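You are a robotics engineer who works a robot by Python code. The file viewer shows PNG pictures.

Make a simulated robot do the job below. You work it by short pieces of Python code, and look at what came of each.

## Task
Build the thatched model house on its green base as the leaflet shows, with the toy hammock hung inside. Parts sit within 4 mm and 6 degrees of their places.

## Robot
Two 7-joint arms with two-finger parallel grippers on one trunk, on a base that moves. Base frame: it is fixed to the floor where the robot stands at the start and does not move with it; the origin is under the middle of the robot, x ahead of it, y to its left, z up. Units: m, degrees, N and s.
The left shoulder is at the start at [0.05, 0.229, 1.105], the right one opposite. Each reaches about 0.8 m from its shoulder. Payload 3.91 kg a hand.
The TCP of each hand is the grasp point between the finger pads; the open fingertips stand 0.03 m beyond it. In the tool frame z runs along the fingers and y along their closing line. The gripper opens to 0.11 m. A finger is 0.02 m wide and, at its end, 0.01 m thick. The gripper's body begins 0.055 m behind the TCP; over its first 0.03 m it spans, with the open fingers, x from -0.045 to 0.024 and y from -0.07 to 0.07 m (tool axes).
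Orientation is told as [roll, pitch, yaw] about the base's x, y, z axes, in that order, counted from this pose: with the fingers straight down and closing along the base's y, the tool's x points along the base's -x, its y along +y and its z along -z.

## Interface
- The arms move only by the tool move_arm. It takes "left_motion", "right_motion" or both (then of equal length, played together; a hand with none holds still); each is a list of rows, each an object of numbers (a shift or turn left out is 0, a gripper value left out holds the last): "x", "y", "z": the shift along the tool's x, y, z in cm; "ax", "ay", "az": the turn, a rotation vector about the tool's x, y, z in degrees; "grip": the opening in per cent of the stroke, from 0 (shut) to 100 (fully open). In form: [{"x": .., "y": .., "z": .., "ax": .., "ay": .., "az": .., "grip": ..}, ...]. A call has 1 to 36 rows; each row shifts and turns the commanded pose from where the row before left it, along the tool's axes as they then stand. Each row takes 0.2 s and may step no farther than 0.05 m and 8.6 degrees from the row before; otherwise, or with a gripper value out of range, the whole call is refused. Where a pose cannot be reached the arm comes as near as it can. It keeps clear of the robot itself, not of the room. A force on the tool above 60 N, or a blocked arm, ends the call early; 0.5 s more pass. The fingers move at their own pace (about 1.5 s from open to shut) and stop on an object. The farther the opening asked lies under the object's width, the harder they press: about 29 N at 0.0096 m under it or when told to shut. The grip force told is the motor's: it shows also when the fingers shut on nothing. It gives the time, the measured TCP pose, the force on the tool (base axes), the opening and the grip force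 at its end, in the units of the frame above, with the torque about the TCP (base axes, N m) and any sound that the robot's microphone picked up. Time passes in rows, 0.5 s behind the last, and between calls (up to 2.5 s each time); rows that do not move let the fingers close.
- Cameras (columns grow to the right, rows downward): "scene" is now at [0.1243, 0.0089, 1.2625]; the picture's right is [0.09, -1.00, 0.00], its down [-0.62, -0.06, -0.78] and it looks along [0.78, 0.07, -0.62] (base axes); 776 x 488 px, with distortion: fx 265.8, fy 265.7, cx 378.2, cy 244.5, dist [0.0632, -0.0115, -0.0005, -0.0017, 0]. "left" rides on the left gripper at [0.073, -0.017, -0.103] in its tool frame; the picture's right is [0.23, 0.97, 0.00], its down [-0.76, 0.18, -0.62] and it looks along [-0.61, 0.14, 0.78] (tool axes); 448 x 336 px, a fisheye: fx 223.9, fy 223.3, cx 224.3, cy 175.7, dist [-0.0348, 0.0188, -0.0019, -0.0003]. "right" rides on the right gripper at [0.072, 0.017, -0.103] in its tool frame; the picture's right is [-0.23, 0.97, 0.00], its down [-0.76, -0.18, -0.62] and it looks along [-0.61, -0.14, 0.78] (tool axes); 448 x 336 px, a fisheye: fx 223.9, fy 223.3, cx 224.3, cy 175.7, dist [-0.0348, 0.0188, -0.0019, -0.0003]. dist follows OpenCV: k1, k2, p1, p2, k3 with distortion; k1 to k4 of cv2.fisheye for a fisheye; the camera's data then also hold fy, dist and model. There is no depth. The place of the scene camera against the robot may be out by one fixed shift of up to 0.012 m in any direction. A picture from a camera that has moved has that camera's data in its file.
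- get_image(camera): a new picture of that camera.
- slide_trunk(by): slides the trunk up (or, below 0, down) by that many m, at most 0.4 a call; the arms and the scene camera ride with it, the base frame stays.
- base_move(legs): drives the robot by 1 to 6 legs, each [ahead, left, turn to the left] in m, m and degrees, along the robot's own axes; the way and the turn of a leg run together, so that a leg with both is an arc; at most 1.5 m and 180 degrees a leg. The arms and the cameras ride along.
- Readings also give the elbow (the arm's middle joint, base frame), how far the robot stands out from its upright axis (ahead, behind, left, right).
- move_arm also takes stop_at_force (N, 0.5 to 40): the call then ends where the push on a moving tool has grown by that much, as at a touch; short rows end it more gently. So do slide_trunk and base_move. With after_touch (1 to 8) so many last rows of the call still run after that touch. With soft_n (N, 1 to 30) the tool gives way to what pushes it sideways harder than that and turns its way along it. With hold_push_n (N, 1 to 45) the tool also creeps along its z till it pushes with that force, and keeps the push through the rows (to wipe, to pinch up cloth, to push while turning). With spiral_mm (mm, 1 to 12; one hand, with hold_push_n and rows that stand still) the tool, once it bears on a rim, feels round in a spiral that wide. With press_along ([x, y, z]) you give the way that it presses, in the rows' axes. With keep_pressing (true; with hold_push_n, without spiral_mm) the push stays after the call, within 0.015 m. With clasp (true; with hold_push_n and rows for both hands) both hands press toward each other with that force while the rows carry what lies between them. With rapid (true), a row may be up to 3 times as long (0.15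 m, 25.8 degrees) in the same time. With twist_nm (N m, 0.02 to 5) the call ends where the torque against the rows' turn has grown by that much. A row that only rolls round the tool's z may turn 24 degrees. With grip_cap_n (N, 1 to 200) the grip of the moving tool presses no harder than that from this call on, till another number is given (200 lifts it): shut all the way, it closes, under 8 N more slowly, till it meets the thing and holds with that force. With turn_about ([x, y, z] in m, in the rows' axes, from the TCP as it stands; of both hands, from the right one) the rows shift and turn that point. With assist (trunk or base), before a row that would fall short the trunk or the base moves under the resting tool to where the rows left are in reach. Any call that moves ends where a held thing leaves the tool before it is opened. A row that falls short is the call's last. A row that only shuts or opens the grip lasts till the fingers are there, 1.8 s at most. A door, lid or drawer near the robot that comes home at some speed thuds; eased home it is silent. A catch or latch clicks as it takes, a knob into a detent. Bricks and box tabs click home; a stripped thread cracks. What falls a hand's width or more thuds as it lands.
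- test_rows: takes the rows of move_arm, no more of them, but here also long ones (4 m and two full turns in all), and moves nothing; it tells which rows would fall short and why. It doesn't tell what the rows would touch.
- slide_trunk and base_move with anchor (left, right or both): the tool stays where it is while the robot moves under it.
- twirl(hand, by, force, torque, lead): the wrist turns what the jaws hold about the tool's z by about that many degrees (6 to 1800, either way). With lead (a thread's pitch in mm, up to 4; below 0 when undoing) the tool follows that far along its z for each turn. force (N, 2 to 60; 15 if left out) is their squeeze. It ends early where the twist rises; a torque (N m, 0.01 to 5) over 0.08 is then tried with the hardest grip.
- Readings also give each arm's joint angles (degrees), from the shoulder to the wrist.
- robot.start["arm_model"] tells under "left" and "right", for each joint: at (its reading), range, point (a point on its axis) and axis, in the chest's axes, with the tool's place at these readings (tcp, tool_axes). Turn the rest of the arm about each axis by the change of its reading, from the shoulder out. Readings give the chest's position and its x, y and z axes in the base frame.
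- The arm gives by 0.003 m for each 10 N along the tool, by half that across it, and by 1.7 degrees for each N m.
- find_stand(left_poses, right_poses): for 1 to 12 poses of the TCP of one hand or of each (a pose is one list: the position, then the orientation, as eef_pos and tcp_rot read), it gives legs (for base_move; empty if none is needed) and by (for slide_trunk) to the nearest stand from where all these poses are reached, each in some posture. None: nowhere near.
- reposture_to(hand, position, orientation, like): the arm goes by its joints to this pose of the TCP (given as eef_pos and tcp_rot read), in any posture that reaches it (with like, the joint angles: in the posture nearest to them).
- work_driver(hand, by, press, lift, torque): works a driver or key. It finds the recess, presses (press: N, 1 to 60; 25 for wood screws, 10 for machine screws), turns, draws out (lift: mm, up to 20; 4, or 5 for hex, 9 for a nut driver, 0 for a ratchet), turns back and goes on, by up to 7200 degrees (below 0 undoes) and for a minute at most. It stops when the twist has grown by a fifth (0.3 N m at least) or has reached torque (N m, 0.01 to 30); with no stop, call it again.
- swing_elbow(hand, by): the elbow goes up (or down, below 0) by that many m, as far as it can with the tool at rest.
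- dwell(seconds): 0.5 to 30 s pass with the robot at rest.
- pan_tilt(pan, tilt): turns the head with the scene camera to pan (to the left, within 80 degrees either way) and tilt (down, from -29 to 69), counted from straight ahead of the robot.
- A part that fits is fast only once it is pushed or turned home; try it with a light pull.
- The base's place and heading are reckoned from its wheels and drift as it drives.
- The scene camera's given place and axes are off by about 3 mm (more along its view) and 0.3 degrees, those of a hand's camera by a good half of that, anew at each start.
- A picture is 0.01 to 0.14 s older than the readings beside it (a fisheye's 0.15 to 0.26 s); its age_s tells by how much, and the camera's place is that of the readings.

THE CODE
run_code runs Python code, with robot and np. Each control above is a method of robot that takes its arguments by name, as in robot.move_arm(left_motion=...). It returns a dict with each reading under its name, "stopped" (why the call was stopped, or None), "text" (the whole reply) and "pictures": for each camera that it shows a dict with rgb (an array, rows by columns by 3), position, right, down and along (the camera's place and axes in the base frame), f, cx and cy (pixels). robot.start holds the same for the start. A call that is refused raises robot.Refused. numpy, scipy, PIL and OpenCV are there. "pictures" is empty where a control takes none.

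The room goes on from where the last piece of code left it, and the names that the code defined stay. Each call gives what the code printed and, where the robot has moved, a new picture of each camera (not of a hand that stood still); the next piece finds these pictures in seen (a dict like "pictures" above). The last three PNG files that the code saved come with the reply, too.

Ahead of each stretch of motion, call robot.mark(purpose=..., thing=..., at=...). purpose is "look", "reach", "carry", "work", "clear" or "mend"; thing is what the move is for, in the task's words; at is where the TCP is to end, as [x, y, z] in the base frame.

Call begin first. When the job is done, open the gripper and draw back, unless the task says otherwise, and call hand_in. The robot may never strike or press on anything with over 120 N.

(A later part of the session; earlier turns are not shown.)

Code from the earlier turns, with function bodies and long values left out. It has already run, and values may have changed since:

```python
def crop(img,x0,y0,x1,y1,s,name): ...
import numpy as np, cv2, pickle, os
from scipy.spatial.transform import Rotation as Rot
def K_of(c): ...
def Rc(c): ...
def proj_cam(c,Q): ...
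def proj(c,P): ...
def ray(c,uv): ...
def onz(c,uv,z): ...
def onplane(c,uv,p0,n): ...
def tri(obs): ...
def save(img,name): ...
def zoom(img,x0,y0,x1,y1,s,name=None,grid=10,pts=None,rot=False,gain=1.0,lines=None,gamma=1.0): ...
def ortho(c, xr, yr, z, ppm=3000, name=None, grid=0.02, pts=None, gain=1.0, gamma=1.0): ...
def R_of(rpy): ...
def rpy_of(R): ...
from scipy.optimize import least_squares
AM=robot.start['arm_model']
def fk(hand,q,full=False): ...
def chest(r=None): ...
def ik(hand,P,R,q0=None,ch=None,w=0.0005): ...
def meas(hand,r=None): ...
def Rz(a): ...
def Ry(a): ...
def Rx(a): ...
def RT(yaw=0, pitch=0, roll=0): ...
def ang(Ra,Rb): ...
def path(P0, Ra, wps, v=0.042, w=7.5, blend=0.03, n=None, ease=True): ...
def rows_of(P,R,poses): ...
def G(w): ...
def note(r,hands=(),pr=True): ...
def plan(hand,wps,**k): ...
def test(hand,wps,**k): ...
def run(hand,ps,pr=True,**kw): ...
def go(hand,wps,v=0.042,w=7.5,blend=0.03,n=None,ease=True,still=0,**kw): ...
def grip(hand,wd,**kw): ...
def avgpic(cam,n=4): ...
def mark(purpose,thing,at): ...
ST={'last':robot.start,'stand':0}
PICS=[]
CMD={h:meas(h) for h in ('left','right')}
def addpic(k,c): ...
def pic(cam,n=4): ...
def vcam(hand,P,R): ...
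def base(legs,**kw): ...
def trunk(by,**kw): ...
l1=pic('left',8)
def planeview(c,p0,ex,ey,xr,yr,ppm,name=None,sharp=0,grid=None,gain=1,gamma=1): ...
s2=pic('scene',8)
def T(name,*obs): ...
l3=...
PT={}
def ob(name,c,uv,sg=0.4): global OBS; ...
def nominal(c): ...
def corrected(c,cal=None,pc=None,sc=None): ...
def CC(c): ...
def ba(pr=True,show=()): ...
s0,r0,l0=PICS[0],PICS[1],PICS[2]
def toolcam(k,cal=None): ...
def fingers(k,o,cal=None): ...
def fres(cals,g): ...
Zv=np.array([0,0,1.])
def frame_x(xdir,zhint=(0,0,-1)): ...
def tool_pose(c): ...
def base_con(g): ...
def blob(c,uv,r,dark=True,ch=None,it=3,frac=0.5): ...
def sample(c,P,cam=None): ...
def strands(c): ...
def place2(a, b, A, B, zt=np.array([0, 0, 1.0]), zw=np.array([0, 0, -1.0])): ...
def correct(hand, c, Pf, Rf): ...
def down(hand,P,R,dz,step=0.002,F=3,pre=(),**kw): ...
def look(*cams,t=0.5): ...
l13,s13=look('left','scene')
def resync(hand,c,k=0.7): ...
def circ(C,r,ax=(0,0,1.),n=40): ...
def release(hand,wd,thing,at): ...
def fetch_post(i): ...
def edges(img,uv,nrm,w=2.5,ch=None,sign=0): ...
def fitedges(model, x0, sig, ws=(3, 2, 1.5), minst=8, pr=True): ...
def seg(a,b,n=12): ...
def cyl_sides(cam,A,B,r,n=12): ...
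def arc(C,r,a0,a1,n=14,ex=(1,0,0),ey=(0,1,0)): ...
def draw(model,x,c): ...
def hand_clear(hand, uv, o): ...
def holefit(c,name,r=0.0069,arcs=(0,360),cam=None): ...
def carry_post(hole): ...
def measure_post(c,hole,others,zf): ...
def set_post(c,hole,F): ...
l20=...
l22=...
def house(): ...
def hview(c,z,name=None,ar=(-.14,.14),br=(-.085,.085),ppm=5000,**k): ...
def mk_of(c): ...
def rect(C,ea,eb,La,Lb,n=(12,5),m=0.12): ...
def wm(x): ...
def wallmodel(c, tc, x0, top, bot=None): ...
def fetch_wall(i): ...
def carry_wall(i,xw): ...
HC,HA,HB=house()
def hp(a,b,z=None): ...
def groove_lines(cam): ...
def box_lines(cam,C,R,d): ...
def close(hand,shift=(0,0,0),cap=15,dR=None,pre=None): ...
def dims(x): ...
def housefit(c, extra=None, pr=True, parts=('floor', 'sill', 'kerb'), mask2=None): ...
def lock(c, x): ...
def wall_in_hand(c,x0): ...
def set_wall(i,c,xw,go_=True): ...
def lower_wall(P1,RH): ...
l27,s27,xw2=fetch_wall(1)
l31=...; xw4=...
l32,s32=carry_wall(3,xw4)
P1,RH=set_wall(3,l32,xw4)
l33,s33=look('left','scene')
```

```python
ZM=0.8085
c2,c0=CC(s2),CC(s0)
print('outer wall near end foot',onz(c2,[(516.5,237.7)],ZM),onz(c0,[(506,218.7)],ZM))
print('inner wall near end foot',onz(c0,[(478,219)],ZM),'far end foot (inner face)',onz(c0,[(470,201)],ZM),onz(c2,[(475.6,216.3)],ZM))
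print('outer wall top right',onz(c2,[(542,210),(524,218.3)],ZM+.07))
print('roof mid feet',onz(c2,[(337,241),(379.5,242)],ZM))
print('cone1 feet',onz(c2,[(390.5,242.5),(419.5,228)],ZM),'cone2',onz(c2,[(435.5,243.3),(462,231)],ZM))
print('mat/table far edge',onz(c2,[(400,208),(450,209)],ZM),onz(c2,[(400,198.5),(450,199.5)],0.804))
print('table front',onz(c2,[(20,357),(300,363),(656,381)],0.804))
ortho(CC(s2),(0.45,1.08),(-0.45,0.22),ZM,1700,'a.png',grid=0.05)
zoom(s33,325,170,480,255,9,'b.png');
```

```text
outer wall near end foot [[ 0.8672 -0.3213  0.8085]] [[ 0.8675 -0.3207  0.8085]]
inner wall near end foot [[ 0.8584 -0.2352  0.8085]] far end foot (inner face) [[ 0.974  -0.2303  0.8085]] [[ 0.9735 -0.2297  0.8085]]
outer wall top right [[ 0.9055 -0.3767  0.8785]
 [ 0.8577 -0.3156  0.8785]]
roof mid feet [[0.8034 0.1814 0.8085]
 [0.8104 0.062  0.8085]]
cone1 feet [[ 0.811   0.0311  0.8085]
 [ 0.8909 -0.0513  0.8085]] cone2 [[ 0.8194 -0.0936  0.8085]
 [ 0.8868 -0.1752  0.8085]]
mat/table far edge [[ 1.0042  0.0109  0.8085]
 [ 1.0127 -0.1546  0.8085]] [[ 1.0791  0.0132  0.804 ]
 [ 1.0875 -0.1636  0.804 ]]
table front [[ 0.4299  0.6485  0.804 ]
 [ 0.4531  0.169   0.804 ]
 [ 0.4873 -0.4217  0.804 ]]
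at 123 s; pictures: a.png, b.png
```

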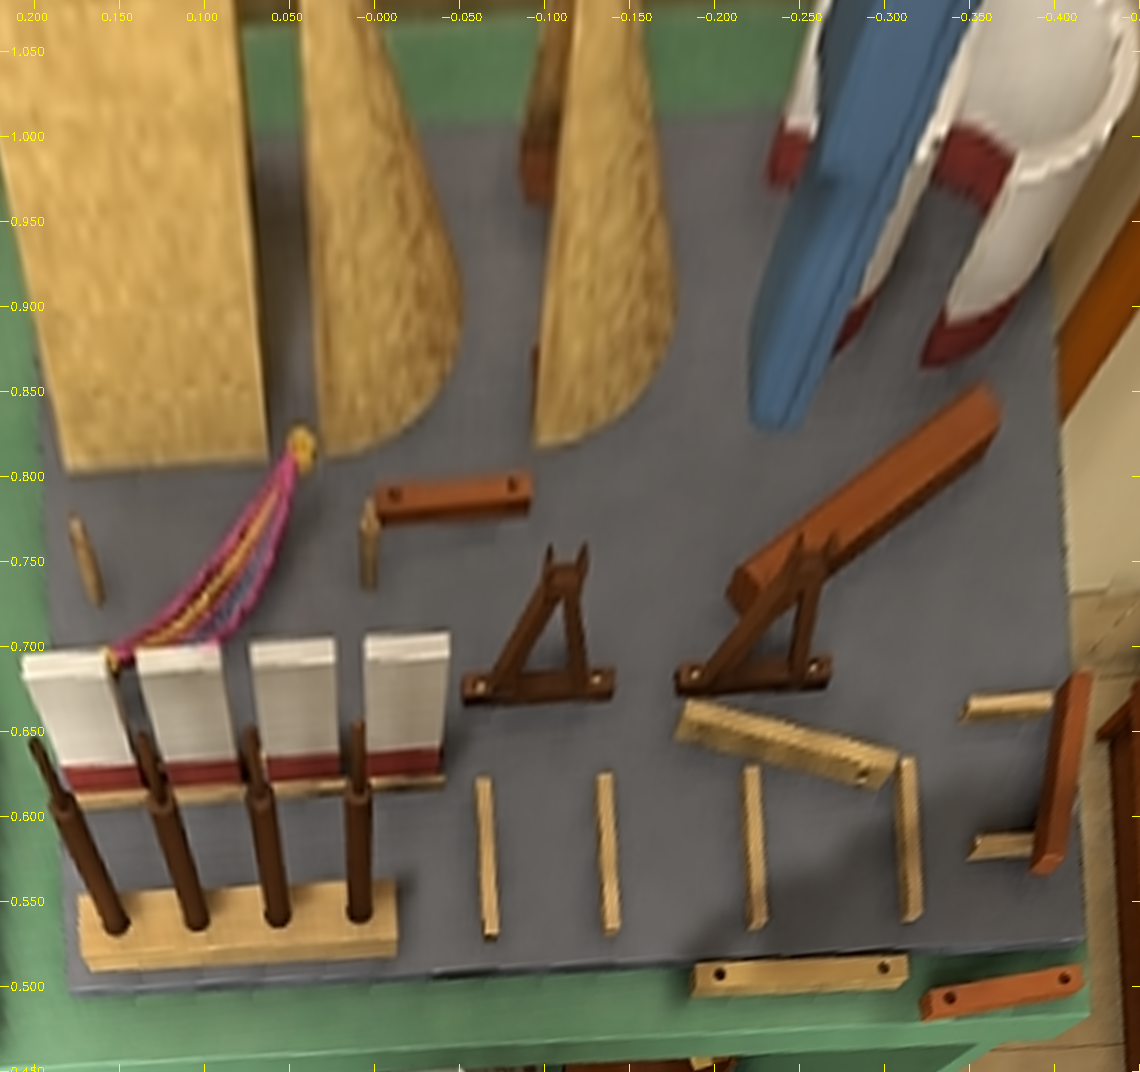

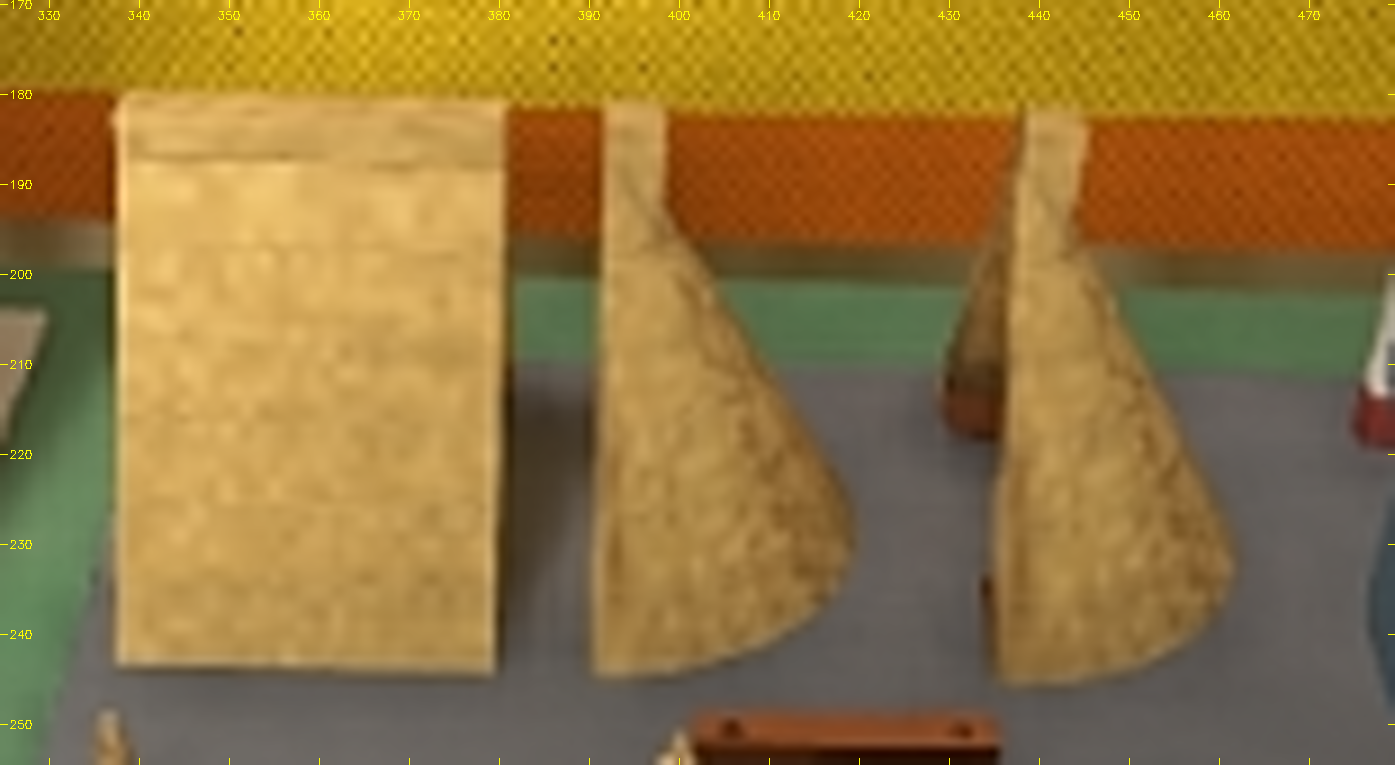

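```python
a=ortho(CC(l13),(-0.25,0.55),(-0.45,0.45),0.04,800,grid=0.1); b=ortho(CC(l32),(-0.25,0.55),(-0.45,0.45),0.04,800,grid=0.1)
save(np.hstack([a,b]),'a.png')
zoom(l13,270,0,448,240,5,'b.png',grid=20,gamma=.7)
zoom(l3,290,100,448,300,5,'c.png',grid=20,gamma=.7)
print(ST['last']['stands out'],ST['last']['robot x, y, heading'])
for c in PICS:
    if c['cam']=='scene': pass
import inspect
print([m for m in dir(robot) if not m.startswith('_')])
```

```text
[0.456, 0.295, 0.586, 0.467] [0.1019, -0.0033, 0.2]
['Refused', 'start']
at 123 s; pictures: a.png, b.png, c.png
```

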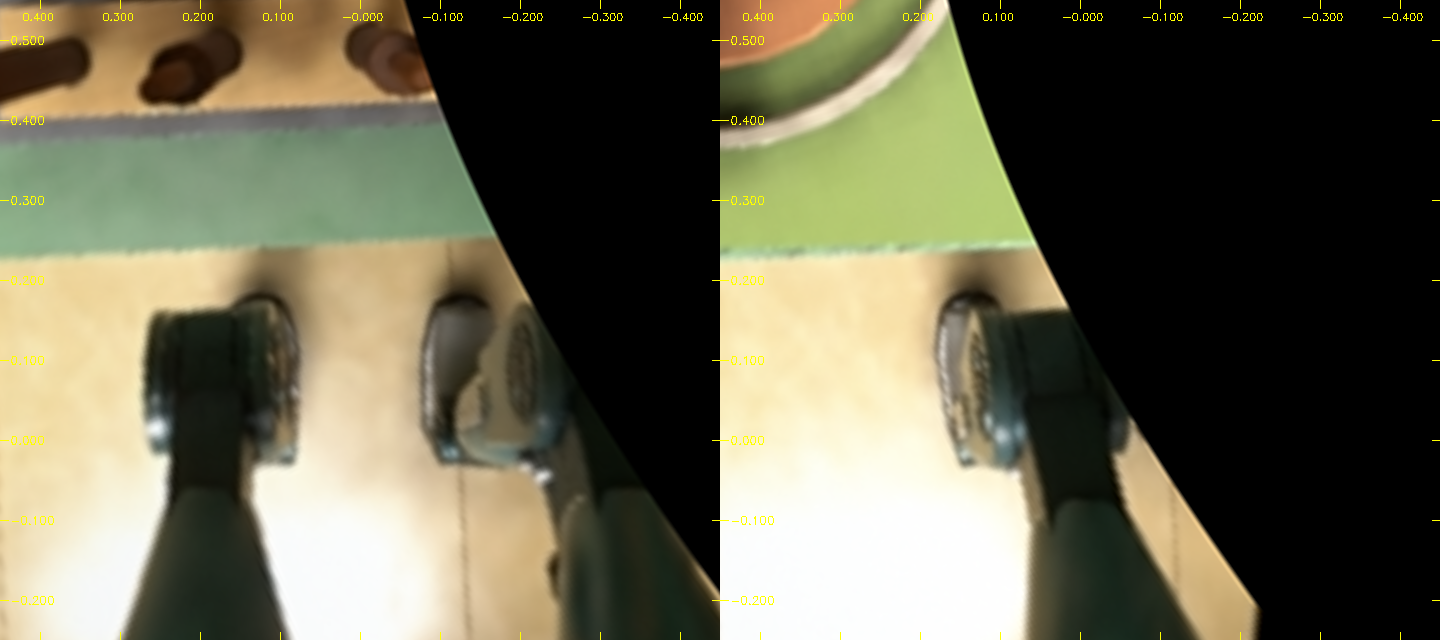

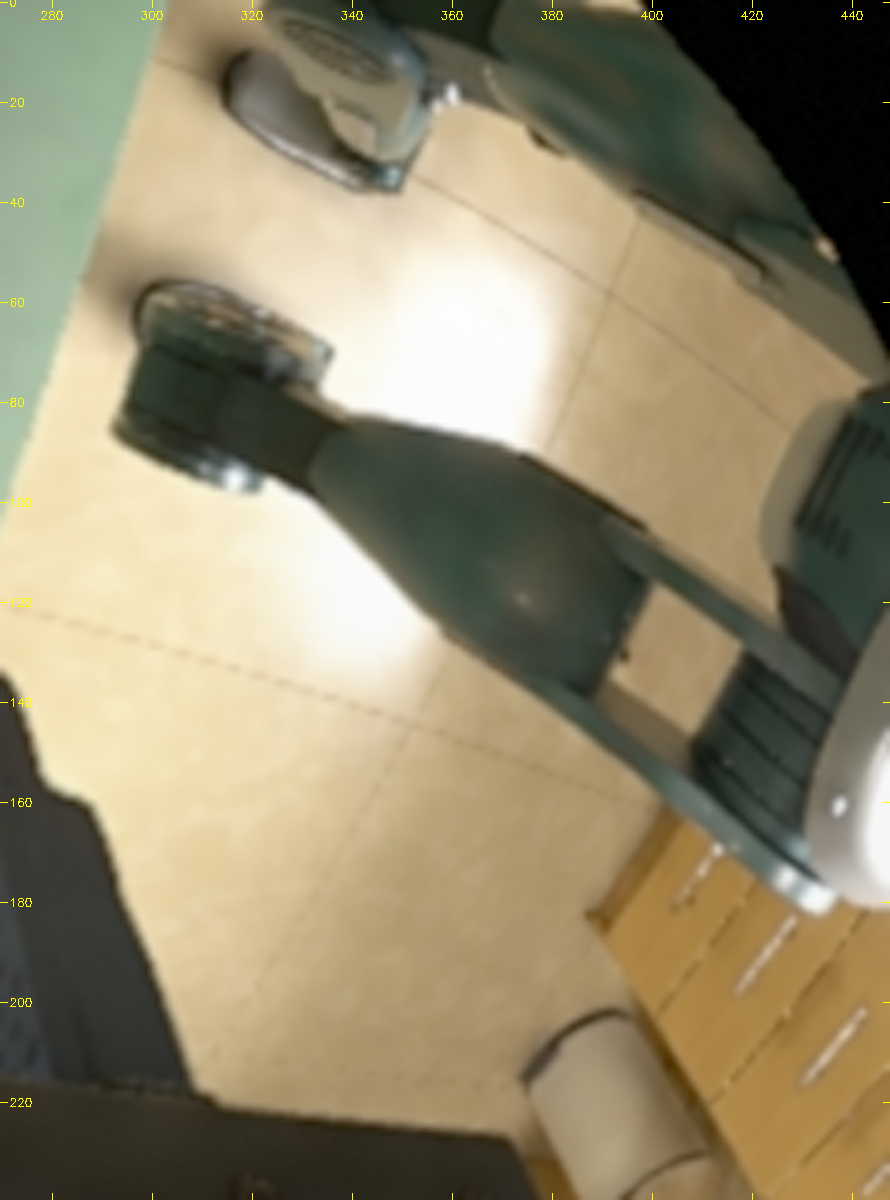

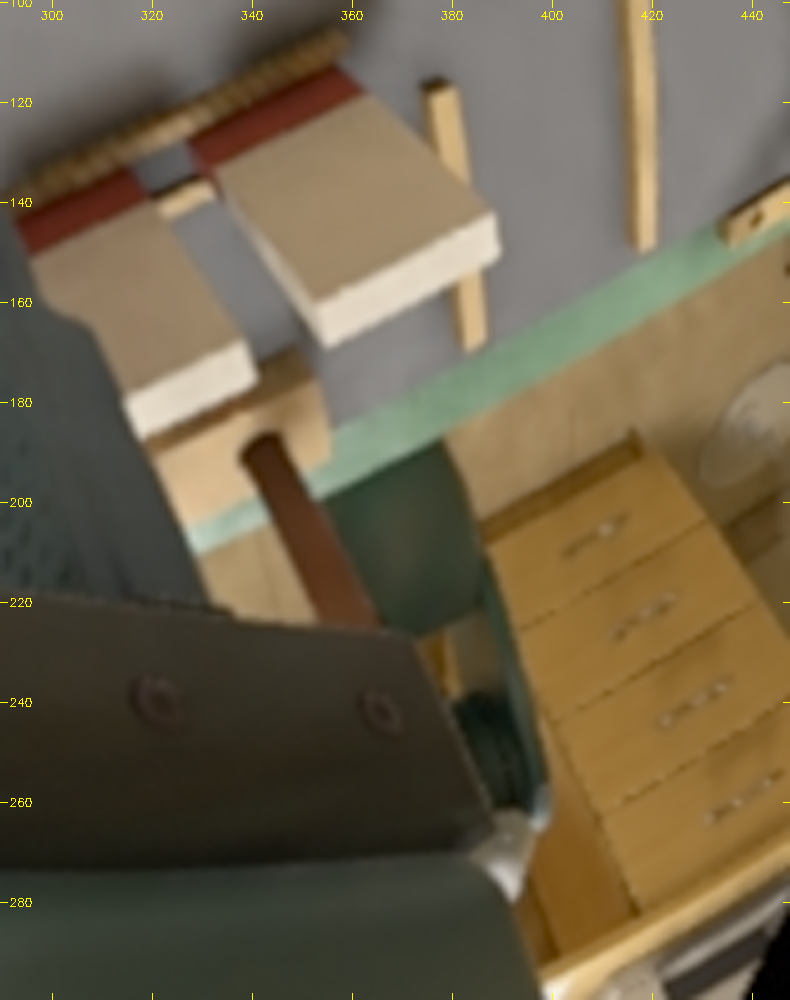

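```python
for c in (l13,l22,l20):
    print(c['id'],CC(c)['position'])
print(onplane(CC(l13),[(422,100),(426,112),(430,150),(432,178),(440,80),(447,150)],[0,0.0,0],[0,1,0]))
print(onplane(CC(l13),[(430,150),(432,178),(410,150),(398,115)],[0,0.12,0],[0,1,0]))
save(np.hstack([zoom(l22,300,60,448,290,4.5,grid=20,gamma=.6),zoom(l31,300,60,448,290,4.5,grid=20,gamma=.6)]),'a.png')
Pc1=np.array([0.9235,-0.288,0.886]); Pc2=np.array([0.932,-0.374,0.886])
def pose(P,R): return [float(v) for v in P]+[float(v) for v in rpy_of(R)]
HY=np.degrees(np.arctan2(HA[1],HA[0]))
for poses in ([pose(Pc1,RT(2))],[pose(Pc2,RT(2))],[pose(Pc1,RT(2)),pose(hp(-.116,0,.9),RT(2))],[pose(Pc2,RT(2)),pose(hp(-.116,0,.9),RT(2)),pose(Pc1,RT(2)),pose(hp(.116,0,.9),RT(182))]):
    try: print(robot.find_stand(right_poses=poses)['text'])
    except Exception as e: print(e)
```

```text
26 [0.5425 0.0758 1.0753]
46 [ 0.5513 -0.0593  0.9932]
40 [ 0.5475 -0.014   0.9918]
[[-0.2019  0.      0.4658]
 [-0.7328  0.      0.1097]
 [ 1.5008  0.      1.6654]
 [ 0.9974  0.      1.3098]
 [ 0.237   0.      0.8407]
 [ 4.1402  0.      2.9993]]
[[-0.0158  0.12    0.7314]
 [ 0.2775  0.12    0.9386]
 [ 0.2551  0.12    0.868 ]
 [-0.3476  0.12    0.2524]]
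legs: [[0.075, -0.15, 0.0], [0.0, 0.0, 60.0]]
by: 0.0
legs: [[0.075, -0.225, 0.0], [0.0, 0.0, 60.0]]
by: 0.0
legs: [[0.075, -0.075, 0.0], [0.0, 0.0, 60.0]]
by: 0.0
legs: None
by: None
at 123 s; pictures: scene, a.png
```

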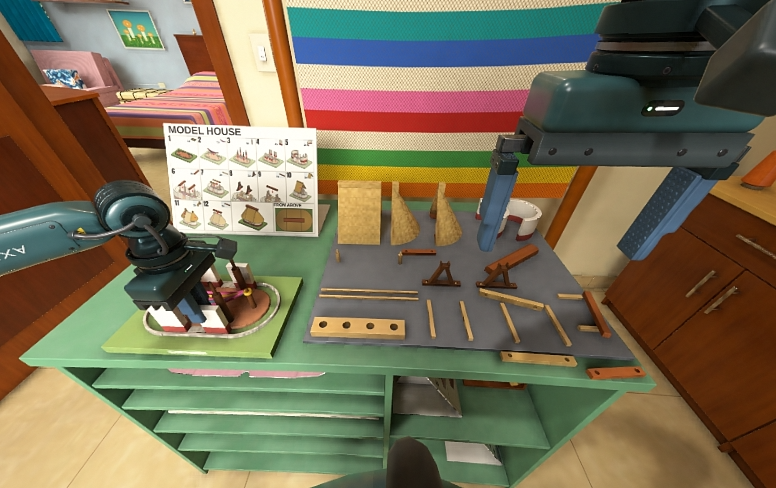

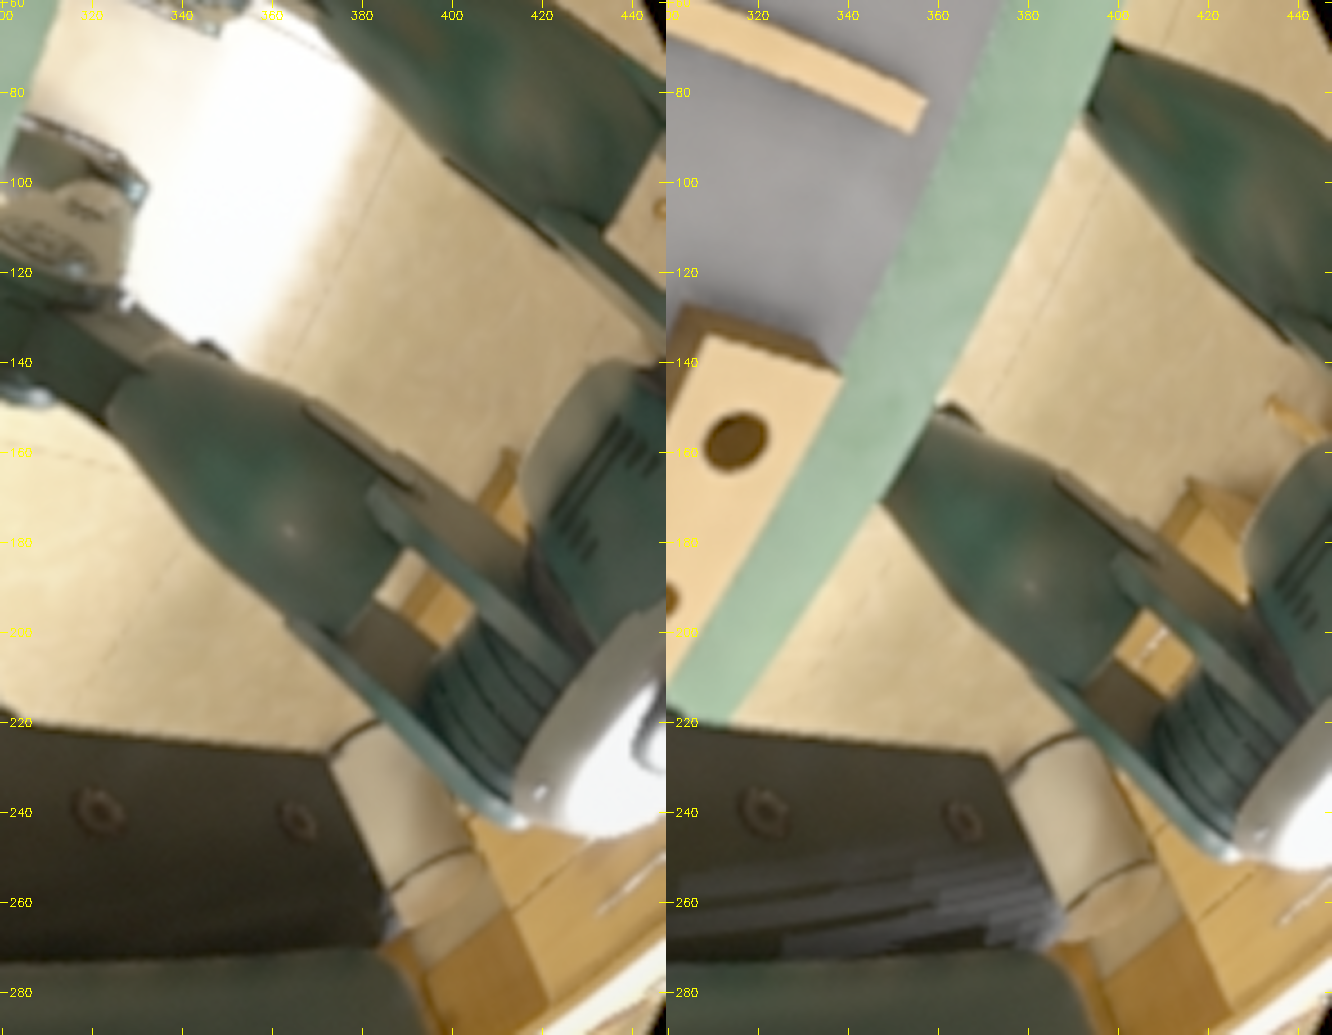

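```python
print(tri([(CC(l22),(419.8,235.8)),(CC(l31),(431.5,244.8)),(CC(l13),(437.5,160.5))]))
print(tri([(CC(l22),(415.5,165)),(CC(l31),(427.5,182)),(CC(l13),(422,100))]))
print(tri([(CC(l22),(414,243)),(CC(l31),(425,250)),(CC(l13),(433,182))]))
print(tri([(CC(l22),(382,168)),(CC(l31),(399,183.5)),(CC(l13),(391,104))]))
def ikc(hand,P,R,q0,ch,elb=None):
    # IK with the elbow near shoulder height, as the robot has chosen it so far
    cp,cR=ch; Pl=cR.T@(np.array(P)-cp); Rl=cR.T@R; rg=np.array(AM[hand]['range']); q0=np.clip(q0,rg[:,0]+1,rg[:,1]-1)
    def f(q):
        p,Rr,pts=fk(hand,q,True)
        return np.r_[(p-Pl)*100,Rot.from_matrix(Rr@Rl.T).as_rotvec()*30,(q-q0)*0.0003,(pts[3][2]-(-0.03 if elb is None else elb))*0.5]
    s=least_squares(f,q0,bounds=(rg[:,0],rg[:,1]),max_nfev=60); e=f(s.x)
    return s.x,np.linalg.norm(e[:3])*10,np.degrees(np.linalg.norm(e[3:6])/30)
def chs(x,y,h,z=1.105): return (np.array([x,y,z]),Rz(h))
q0=np.array([85,45,-90,80,-90,90,0.])
tasks=[('C1',Pc1,RT(2)),('C1 180',Pc1,RT(182)),('C2',Pc2,RT(2)),('C2 180',Pc2,RT(182)),('endR',hp(-.116,0,.9),RT(2)),('endR180',hp(-.116,0,.9),RT(182)),('endL',hp(.116,0,.9),RT(182)),('endL0',hp(.116,0,.9),RT(2))]
for hand,st in [('right',(0.25,0.0,45)),('right',(0.25,0.05,30)),('right',(0.28,-0.1,0)),('left',(0.25,-0.3,-30)),('left',(0.28,-0.25,0))]:
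    print(hand,st)
    for n,P,R in tasks:
        best=min((ikc(hand,P,R,np.r_[q0[:6],j],chs(*st)) for j in(-120,0,120)),key=lambda t:t[1]+t[2])
        print('  ',n,best[0].round(0),round(best[1],1),round(best[2],1))
```

```text
(array([0.0903, 0.116 , 0.8285]), [[-0.3, 0.3], [0.1, -0.3], [0.2, 0.0]])
(array([0.0813, 0.0298, 0.6959]), [[-0.4, 0.7], [1.0, -0.6], [-0.6, 0.0]])
(array([-0.0029,  0.1732,  0.8009]), [[0.7, 0.4], [0.2, -0.1], [-1.0, -0.2]])
(array([0.1306, 0.0854, 0.6536]), [[0.2, 0.3], [0.5, -0.2], [-0.7, 0.0]])
right (0.25, 0.0, 45)
   C1 [ 106.  102. -107.   77.  -93.   88. -162.] 0.0 0.0
   C1 180 [ 106.  102. -107.   77.  -93.   88.   18.] 0.0 0.0
   C2 [  4. 110. -53.  61. -44.  63. 172.] 0.0 0.0
   C2 180 [ 106.  103. -106.   61.  -93.   88.    2.] 0.0 0.0
   endR [ 84.  22. -86. 105. -95.  93. -54.] 0.0 0.0
   endR180 [ 84.  22. -86. 105. -95.  93. 126.] 0.0 0.0
   endL [ 88. -23. -90.  25. -91.  87.  91.] 18.1 2.2
   endL0 [ 88. -23. -90.  25.  89. -87.  91.] 18.0 2.2
right (0.25, 0.05, 30)
   C1 [  73.   78.  -74.   63.  -93.   88. -168.] 0.0 0.0
   C1 180 [ 73.  78. -74.  63. -93.  88.  12.] 0.0 0.0
   C2 [ 116.   72. -144.   43.  -63.   77.  172.] 0.0 0.0
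   C2 180 [ 75.  76. -74.  43. -93.  88.  -6.] 0.0 0.0
   endR [ 84.  11. -87. 102. -95.  93. -61.] 0.0 0.0
   endR180 [ 84.  11. -87. 102. -95.  93. 119.] 0.0 0.0
   endL [ 88. -23. -90.  45. -92.  84.  96.] 41.8 5.0
   endL0 [ 88. -23. -90.  45.  88. -84.  96.] 41.8 5.0
right (0.28, -0.1, 0)
   C1 [  85.   12.  -82.   34.  -98.   90. -161.] 0.0 0.0
   C1 180 [ 85.  12. -82.  34. -99.  90.  19.] 0.0 0.0
   C2 [  87.   18.  -91.   28.  -90.   87. -172.] 1.9 0.3
   C2 180 [ 85.  16. -81.  25. -99.  89.   6.] 0.0 0.0
   endR [ 85. -23. -90.  77.  84. -78.  98.] 110.8 13.1
   endR180 [ 85. -23. -90.  77. -96.  78.  98.] 110.9 13.1
   endL [  80.  -23.  -90.   75. -102.   61.   97.] 289.0 30.4
   endL0 [ 80. -23. -90.  75.  78. -61.  97.] 288.9 30.4
left (0.25, -0.3, -30)
   C1 [  83.   43.  -82.   63.  -96.   90. -129.] 0.0 0.0
   C1 180 [ 83.  43. -82.  63. -96.  90.  51.] 0.0 0.0
   C2 [  84.   26.  -82.   44.  -97.   90. -130.] 0.0 0.0
   C2 180 [ 84.  26. -82.  44. -98.  90.  50.] 0.0 0.0
   endR [ 66. 147. -97. 102. -73.  66. 162.] 0.0 0.0
   endR180 [ 66. 147. -97. 102. -73.  66. -18.] 0.0 0.0
   endL [  91.  111. -108.    7.  -73.   85.  -71.] 18.3 2.2
   endL0 [  89.  110. -116.    7.  -63.   85.  108.] 18.2 2.2
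left (0.28, -0.25, 0)
   C1 [  88.  -21. -100.    7.  -82.   83. -150.] 28.7 3.4
   C1 180 [ 88. -21. -96.   7. -86.  84.  30.] 28.6 3.4
   C2 [  87.  -23.  -90.   14.  -92.   80. -141.] 63.4 7.5
   C2 180 [ 87. -23. -90.  14. -92.  80.  39.] 63.3 7.5
   endR [ 103.  108. -103.  115.  -94.   92. -171.] 0.0 0.0
   endR180 [ 104.  108. -103.  115.  -94.   92.    9.] 0.0 0.0
   endL [  99.   94. -101.   55.  -89.   88.  -37.] 0.0 0.0
   endL0 [  99.   94. -101.   55.  -89.   88.  143.] 0.0 0.0
at 123 s; pictures: none, as the robot has not moved
```

```python
P0,Ra=CMD['left']; Ppark=np.array([0.40,0.42,1.03])
release('left',0.018,'flat wall panel',Ppark)
go('left',[(np.r_[P0[:2],0.955],Ra),(np.r_[P0[:2]+[-0.01,0],0.995],Ra),(Ppark,RT(80),G(0.05))],blend=.02)
l34,s34=look('left','scene')
zoom(s34,110,230,310,362,6,'a.png')
def leg_to(x,y,h):
    c,R=chest(); h0=np.degrees(np.arctan2(R[1,0],R[0,0])); d=Rz(-h0)[:2,:2]@(np.array([x,y])-c[:2]); th=np.radians((h-h0+180)%360-180)
    if abs(th)>1e-4:
        V=np.array([[np.sin(th),-(1-np.cos(th))],[1-np.cos(th),np.sin(th)]])/th; d=np.linalg.solve(V,d)
    return [float(d[0]),float(d[1]),float(np.degrees(th))]
print(leg_to(0.215,0.02,58))
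print('floor points left/right',onz(c0,[(0,385),(150,250),(600,290),(776,480)],0.0))
```

```text
t=125.6 left pos [0.4009 0.4214 1.0294] rot [0.1, 0.1, 80.4] d(mm) [ 0.9  1.4 -0.6] da 0.4 F [0.7, -0.8, -0.6] T [-0.04, 0.0, 0.0] open 0.0501 gf 0.1 q [87.4, 93.8, -64.0, 120.5, -77.3, 110.0, -70.7] pic 68
  | left joints allow a turn about the tool's z of: [100.0, -240.0]
t=126.1 left pos [0.4008 0.4213 1.0293] rot [0.2, 0.0, 80.5] d(mm) [ 0.8  1.3 -0.7] da 0.5 F [1.1, 0.6, -0.8] T [0.0, 0.0, 0.02] open 0.0501 gf 0.0 q [87.4, 93.8, -64.0, 120.5, -77.3, 110.0, -70.6] pic 68
[0.11589390025932773, -0.03964571319182062, 57.908326831006775]
floor points left/right [[ 0.5771  1.7118  0.    ]
 [ 1.5101  1.7973  0.    ]
 [ 1.4075 -1.239   0.    ]
 [ 0.5367 -1.344   0.    ]]
at 126 s; pictures: scene, left, a.png
```

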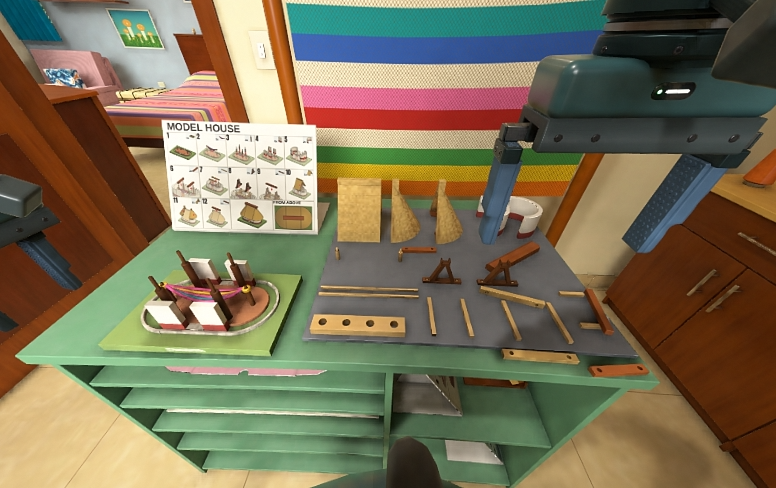

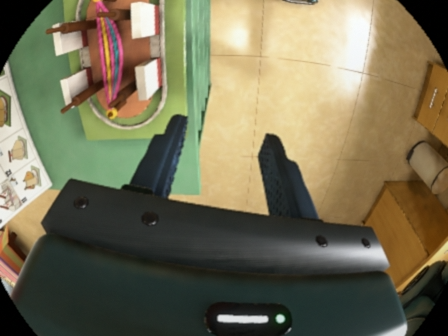

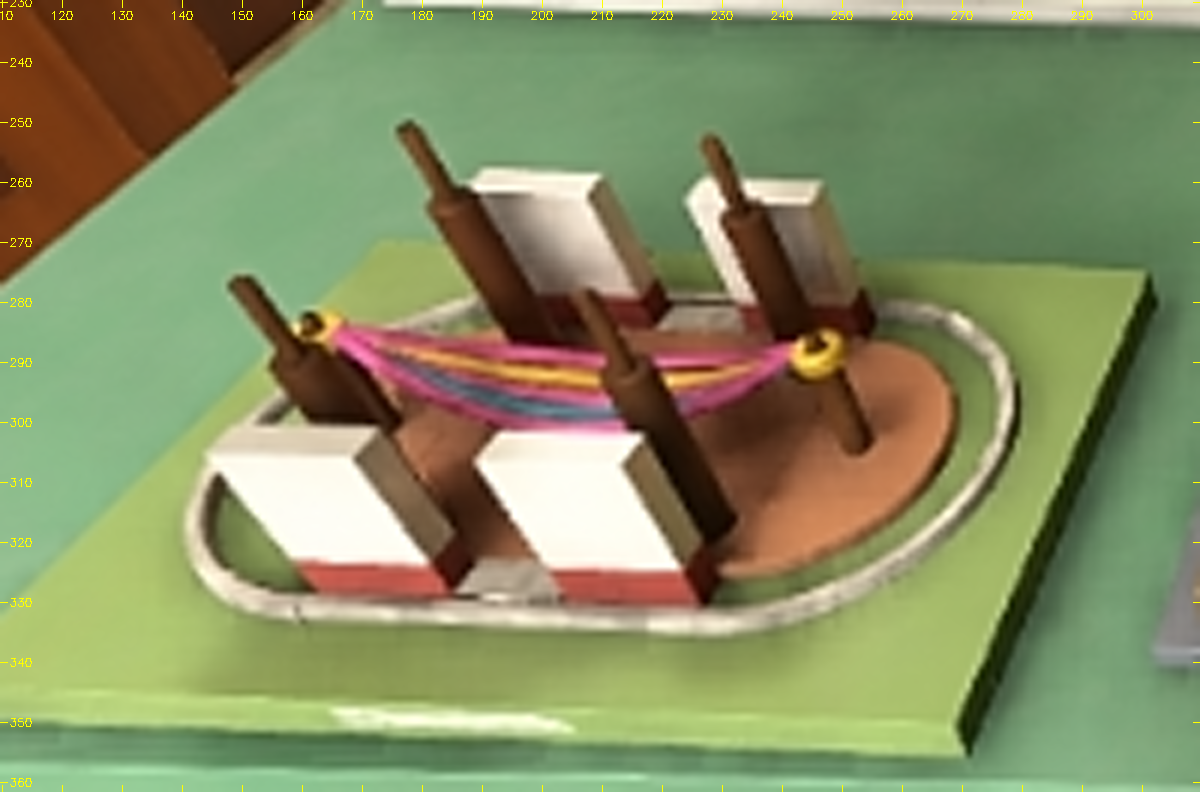

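```python
print(onz(CC(l34),[(420,140),(385,185),(365,215)],0.0))
mark('reach','round wall',Pc1)
r=base([leg_to(0.215,0.02,58)])
r=robot.pan_tilt(pan=-38,tilt=42); note(r,['right'])
r3,s35=look('right','scene')
print(ST['last']['chest axes'],ST['last']['stands out'])
names=['pegR','pegL','tr1a','tr1b','tb2a','tb2b','sp1','sp2','wp1a','wp1b']
zoom(s35,0,100,776,488,2,'a.png',grid=50,pts=proj(CC(s35),[PT[n] for n in names]));
```

```text
[[-1.1673  0.795   0.    ]
 [-1.0107  1.2647  0.    ]
 [-0.9879  1.6329  0.    ]]
t=132.7 left pos [0.1403 0.5185 1.0291] rot [0.2, 0.2, 120.4] d(mm) [0. 0. 0.] da 0.0 F [0.1, -0.8, 1.1] T [-0.01, -0.01, 0.0] open 0.0501 gf 0.1 q [87.3, 93.8, -64.0, 120.5, -77.3, 110.0, -71.1] pic 71
t=132.7 right pos [0.5181 0.1156 1.1439] rot [0.0, 0.0, 40.6] d(mm) [0. 0. 0.] da 0.0 F [0.4, -0.2, -0.1] T [0.0, -0.01, 0.0] open 0.1099 gf 0.0 q [108.8, 36.2, -65.2, 112.5, -59.6, 115.2, -93.3] pic 70
STOPPED stopped in leg 1: the robot was blocked (the scanner: something stands in the base's way); the commanded pose is now the measured one
  | stops so far: 1 | stopped in leg 1: the robot was blocked (the scanner: something stands in the base's way); the commanded pose is now the measured one
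[0.181, 0.0012, 40.6] [0.1834, 0.0028, 1.1048] [0.374, 0.295, 0.6, 0.466]
t=134.2 right pos [0.5181 0.1156 1.1439] rot [0.0, 0.0, 40.6] d(mm) [0. 0. 0.] da 0.0 F [1.4, 0.1, -0.5] T [0.0, 0.0, 0.0] open 0.1099 gf 0.1 q [108.8, 36.2, -65.2, 112.5, -59.6, 115.2, -93.3] pic 70
  | stops so far: 1
t=134.7 right pos [0.5181 0.1156 1.1439] rot [0.0, 0.0, 40.6] d(mm) [0. 0. 0.] da 0.0 F [-0.1, 0.2, 0.5] T [-0.01, -0.05, -0.02] open 0.1099 gf 0.0 q [108.8, 36.2, -65.2, 112.5, -59.6, 115.2, -93.3] pic 70
  | stops so far: 1
[[0.759, 0.6511, 0.0], [-0.6511, 0.759, 0.0], [0.0, 0.0, 1.0]] [0.374, 0.295, 0.6, 0.466]
at 135 s; pictures: scene, right, left, a.png
```

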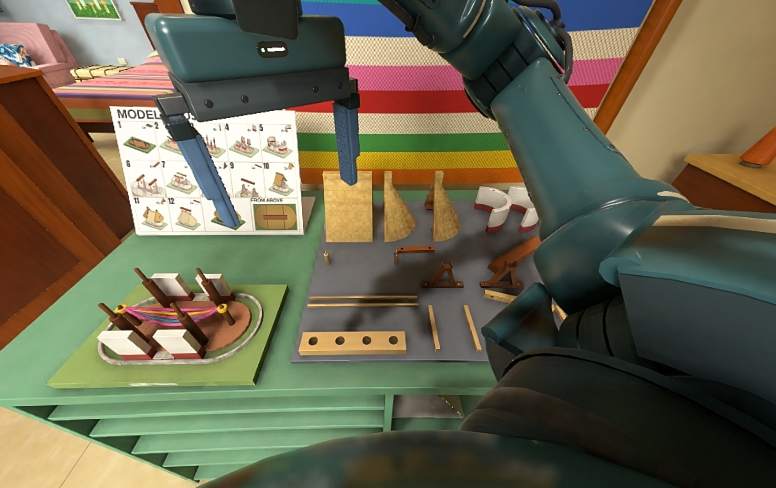

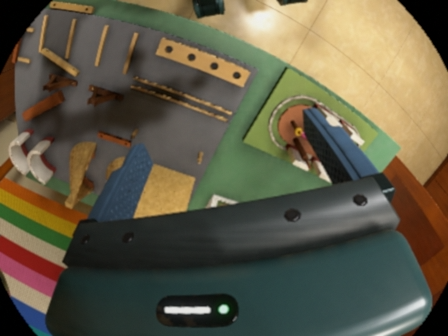

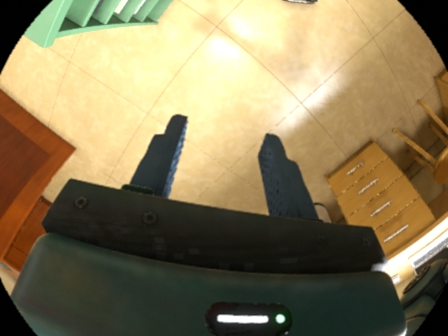

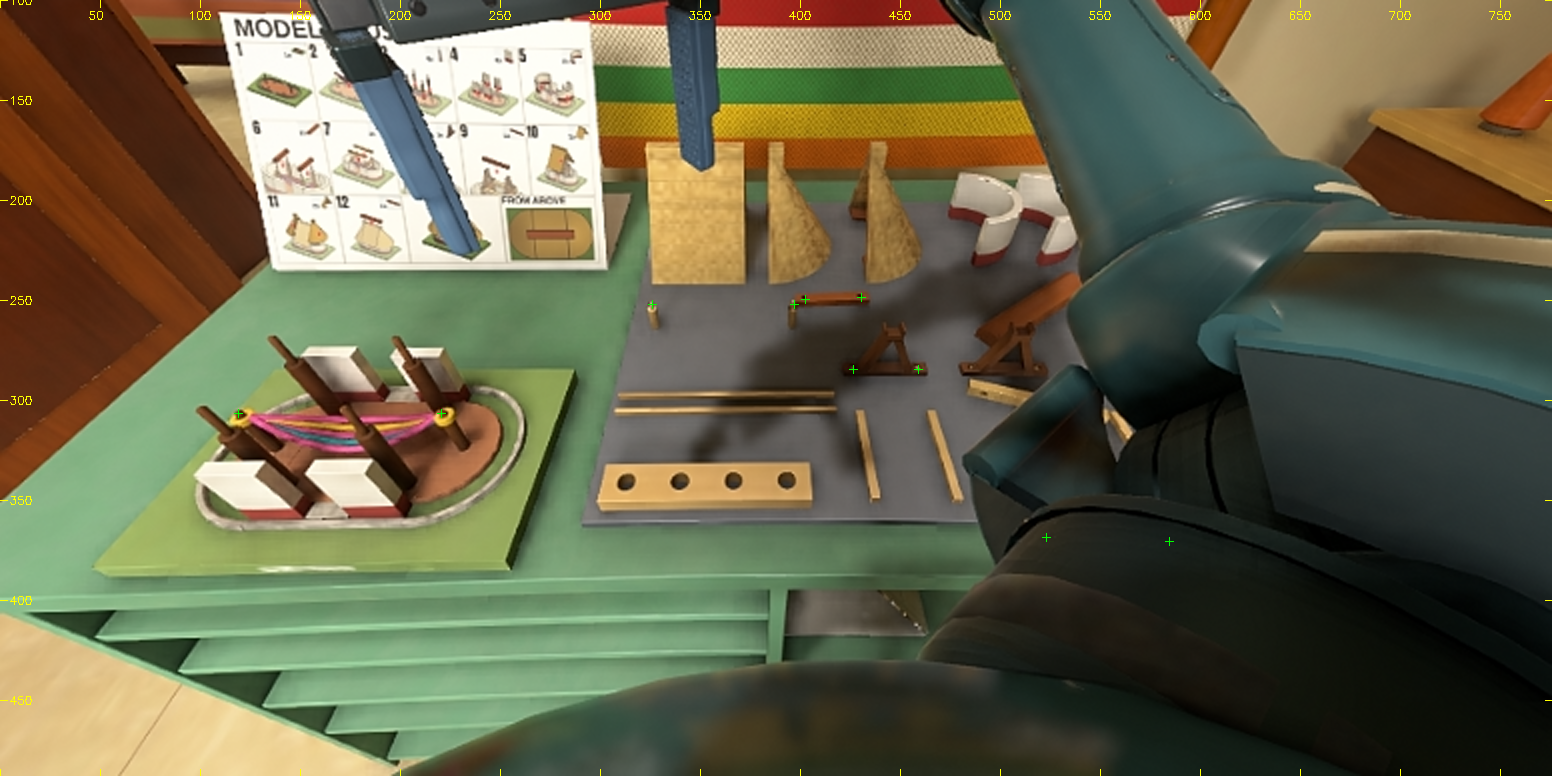

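```python
a=zoom(s35,465,178,545,240,9); b=zoom(r3,0,122,62,184,9)
save(np.hstack([a,b]),'a.png')
zoom(r3,0,0,330,180,4.5,'b.png',grid=20,pts=proj(CC(r3),[PT[n] for n in names+['h_nr']]))
def onarc(C,open_dir,off,z):
    # pinch point on a round wall: off degrees (counter-clockwise) from its apex
    d=Rz(open_dir+180+off)@[1.,0,0]; return np.r_[np.array(C)[:2]+0.056*d[:2],z]
C1=np.array([0.921,-0.232]); C2=np.array([0.929,-0.318])
P=[pose(onarc(C1,92.6,-20,.886),RT(2.6-20)),pose(onarc(hp(.06,0),HY+180,-20,.9),RT(HY+90-20)),pose(onarc(C2,92.6,-25,.886),RT(182.6-25)),pose(onarc(hp(-.06,0),HY,-25,.9),RT(HY+90-25))]
print(np.array(P).round(3))
print(robot.find_stand(right_poses=P)['text'])
for st in [(0.172,0.0,58),(0.17,0.0,62),(0.17,0.01,66)]:
    print(st)
    for p in P:
        best=min((ikc('right',p[:3],R_of(p[3:]),np.r_[q0[:6],j],chs(*st)) for j in(-120,0,120)),key=lambda t:t[1]+t[2])
        print('  ',best[0].round(0),round(best[1],1),round(best[2],1))
```

```text
[[  0.904  -0.285   0.886   0.      0.    -17.4  ]
 [  0.569   0.491   0.9     0.      0.    161.657]
 [  0.908  -0.37    0.886   0.      0.    157.6  ]
 [  0.532   0.267   0.9     0.      0.    156.657]]
legs: None
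by: None
(0.172, 0.0, 58)
   [ 104.  109. -101.   58.  -95.   89. -155.] 0.0 0.0
   [  85.    1.  -79.   32. -102.   92.  107.] 0.0 0.0
   [ 105.  106. -101.   36.  -96.   89.   11.] 0.0 0.0
   [ 82.  45. -84. 112. -95.  93. 149.] 0.0 0.0
(0.17, 0.0, 62)
   [ 102.  114.  -98.   57.  -95.   90. -157.] 0.0 0.0
   [  85.   10.  -80.   44. -100.   93.  113.] 0.0 0.0
   [103. 109. -98.  32. -97.  89.   8.] 0.0 0.0
   [ 82.  51. -83. 116. -95.  93. 150.] 0.0 0.0
(0.17, 0.01, 66)
   [ 100.  119.  -96.   53.  -96.   90. -162.] 0.0 0.0
   [ 84.  21. -81.  57. -98.  93. 119.] 0.0 0.0
   [102. 109. -94.  20. -98.  89.  -1.] 0.0 0.0
   [ 80.  59. -81. 122. -94.  93. 152.] 0.0 0.0
at 135 s; pictures: scene, a.png, b.png
```

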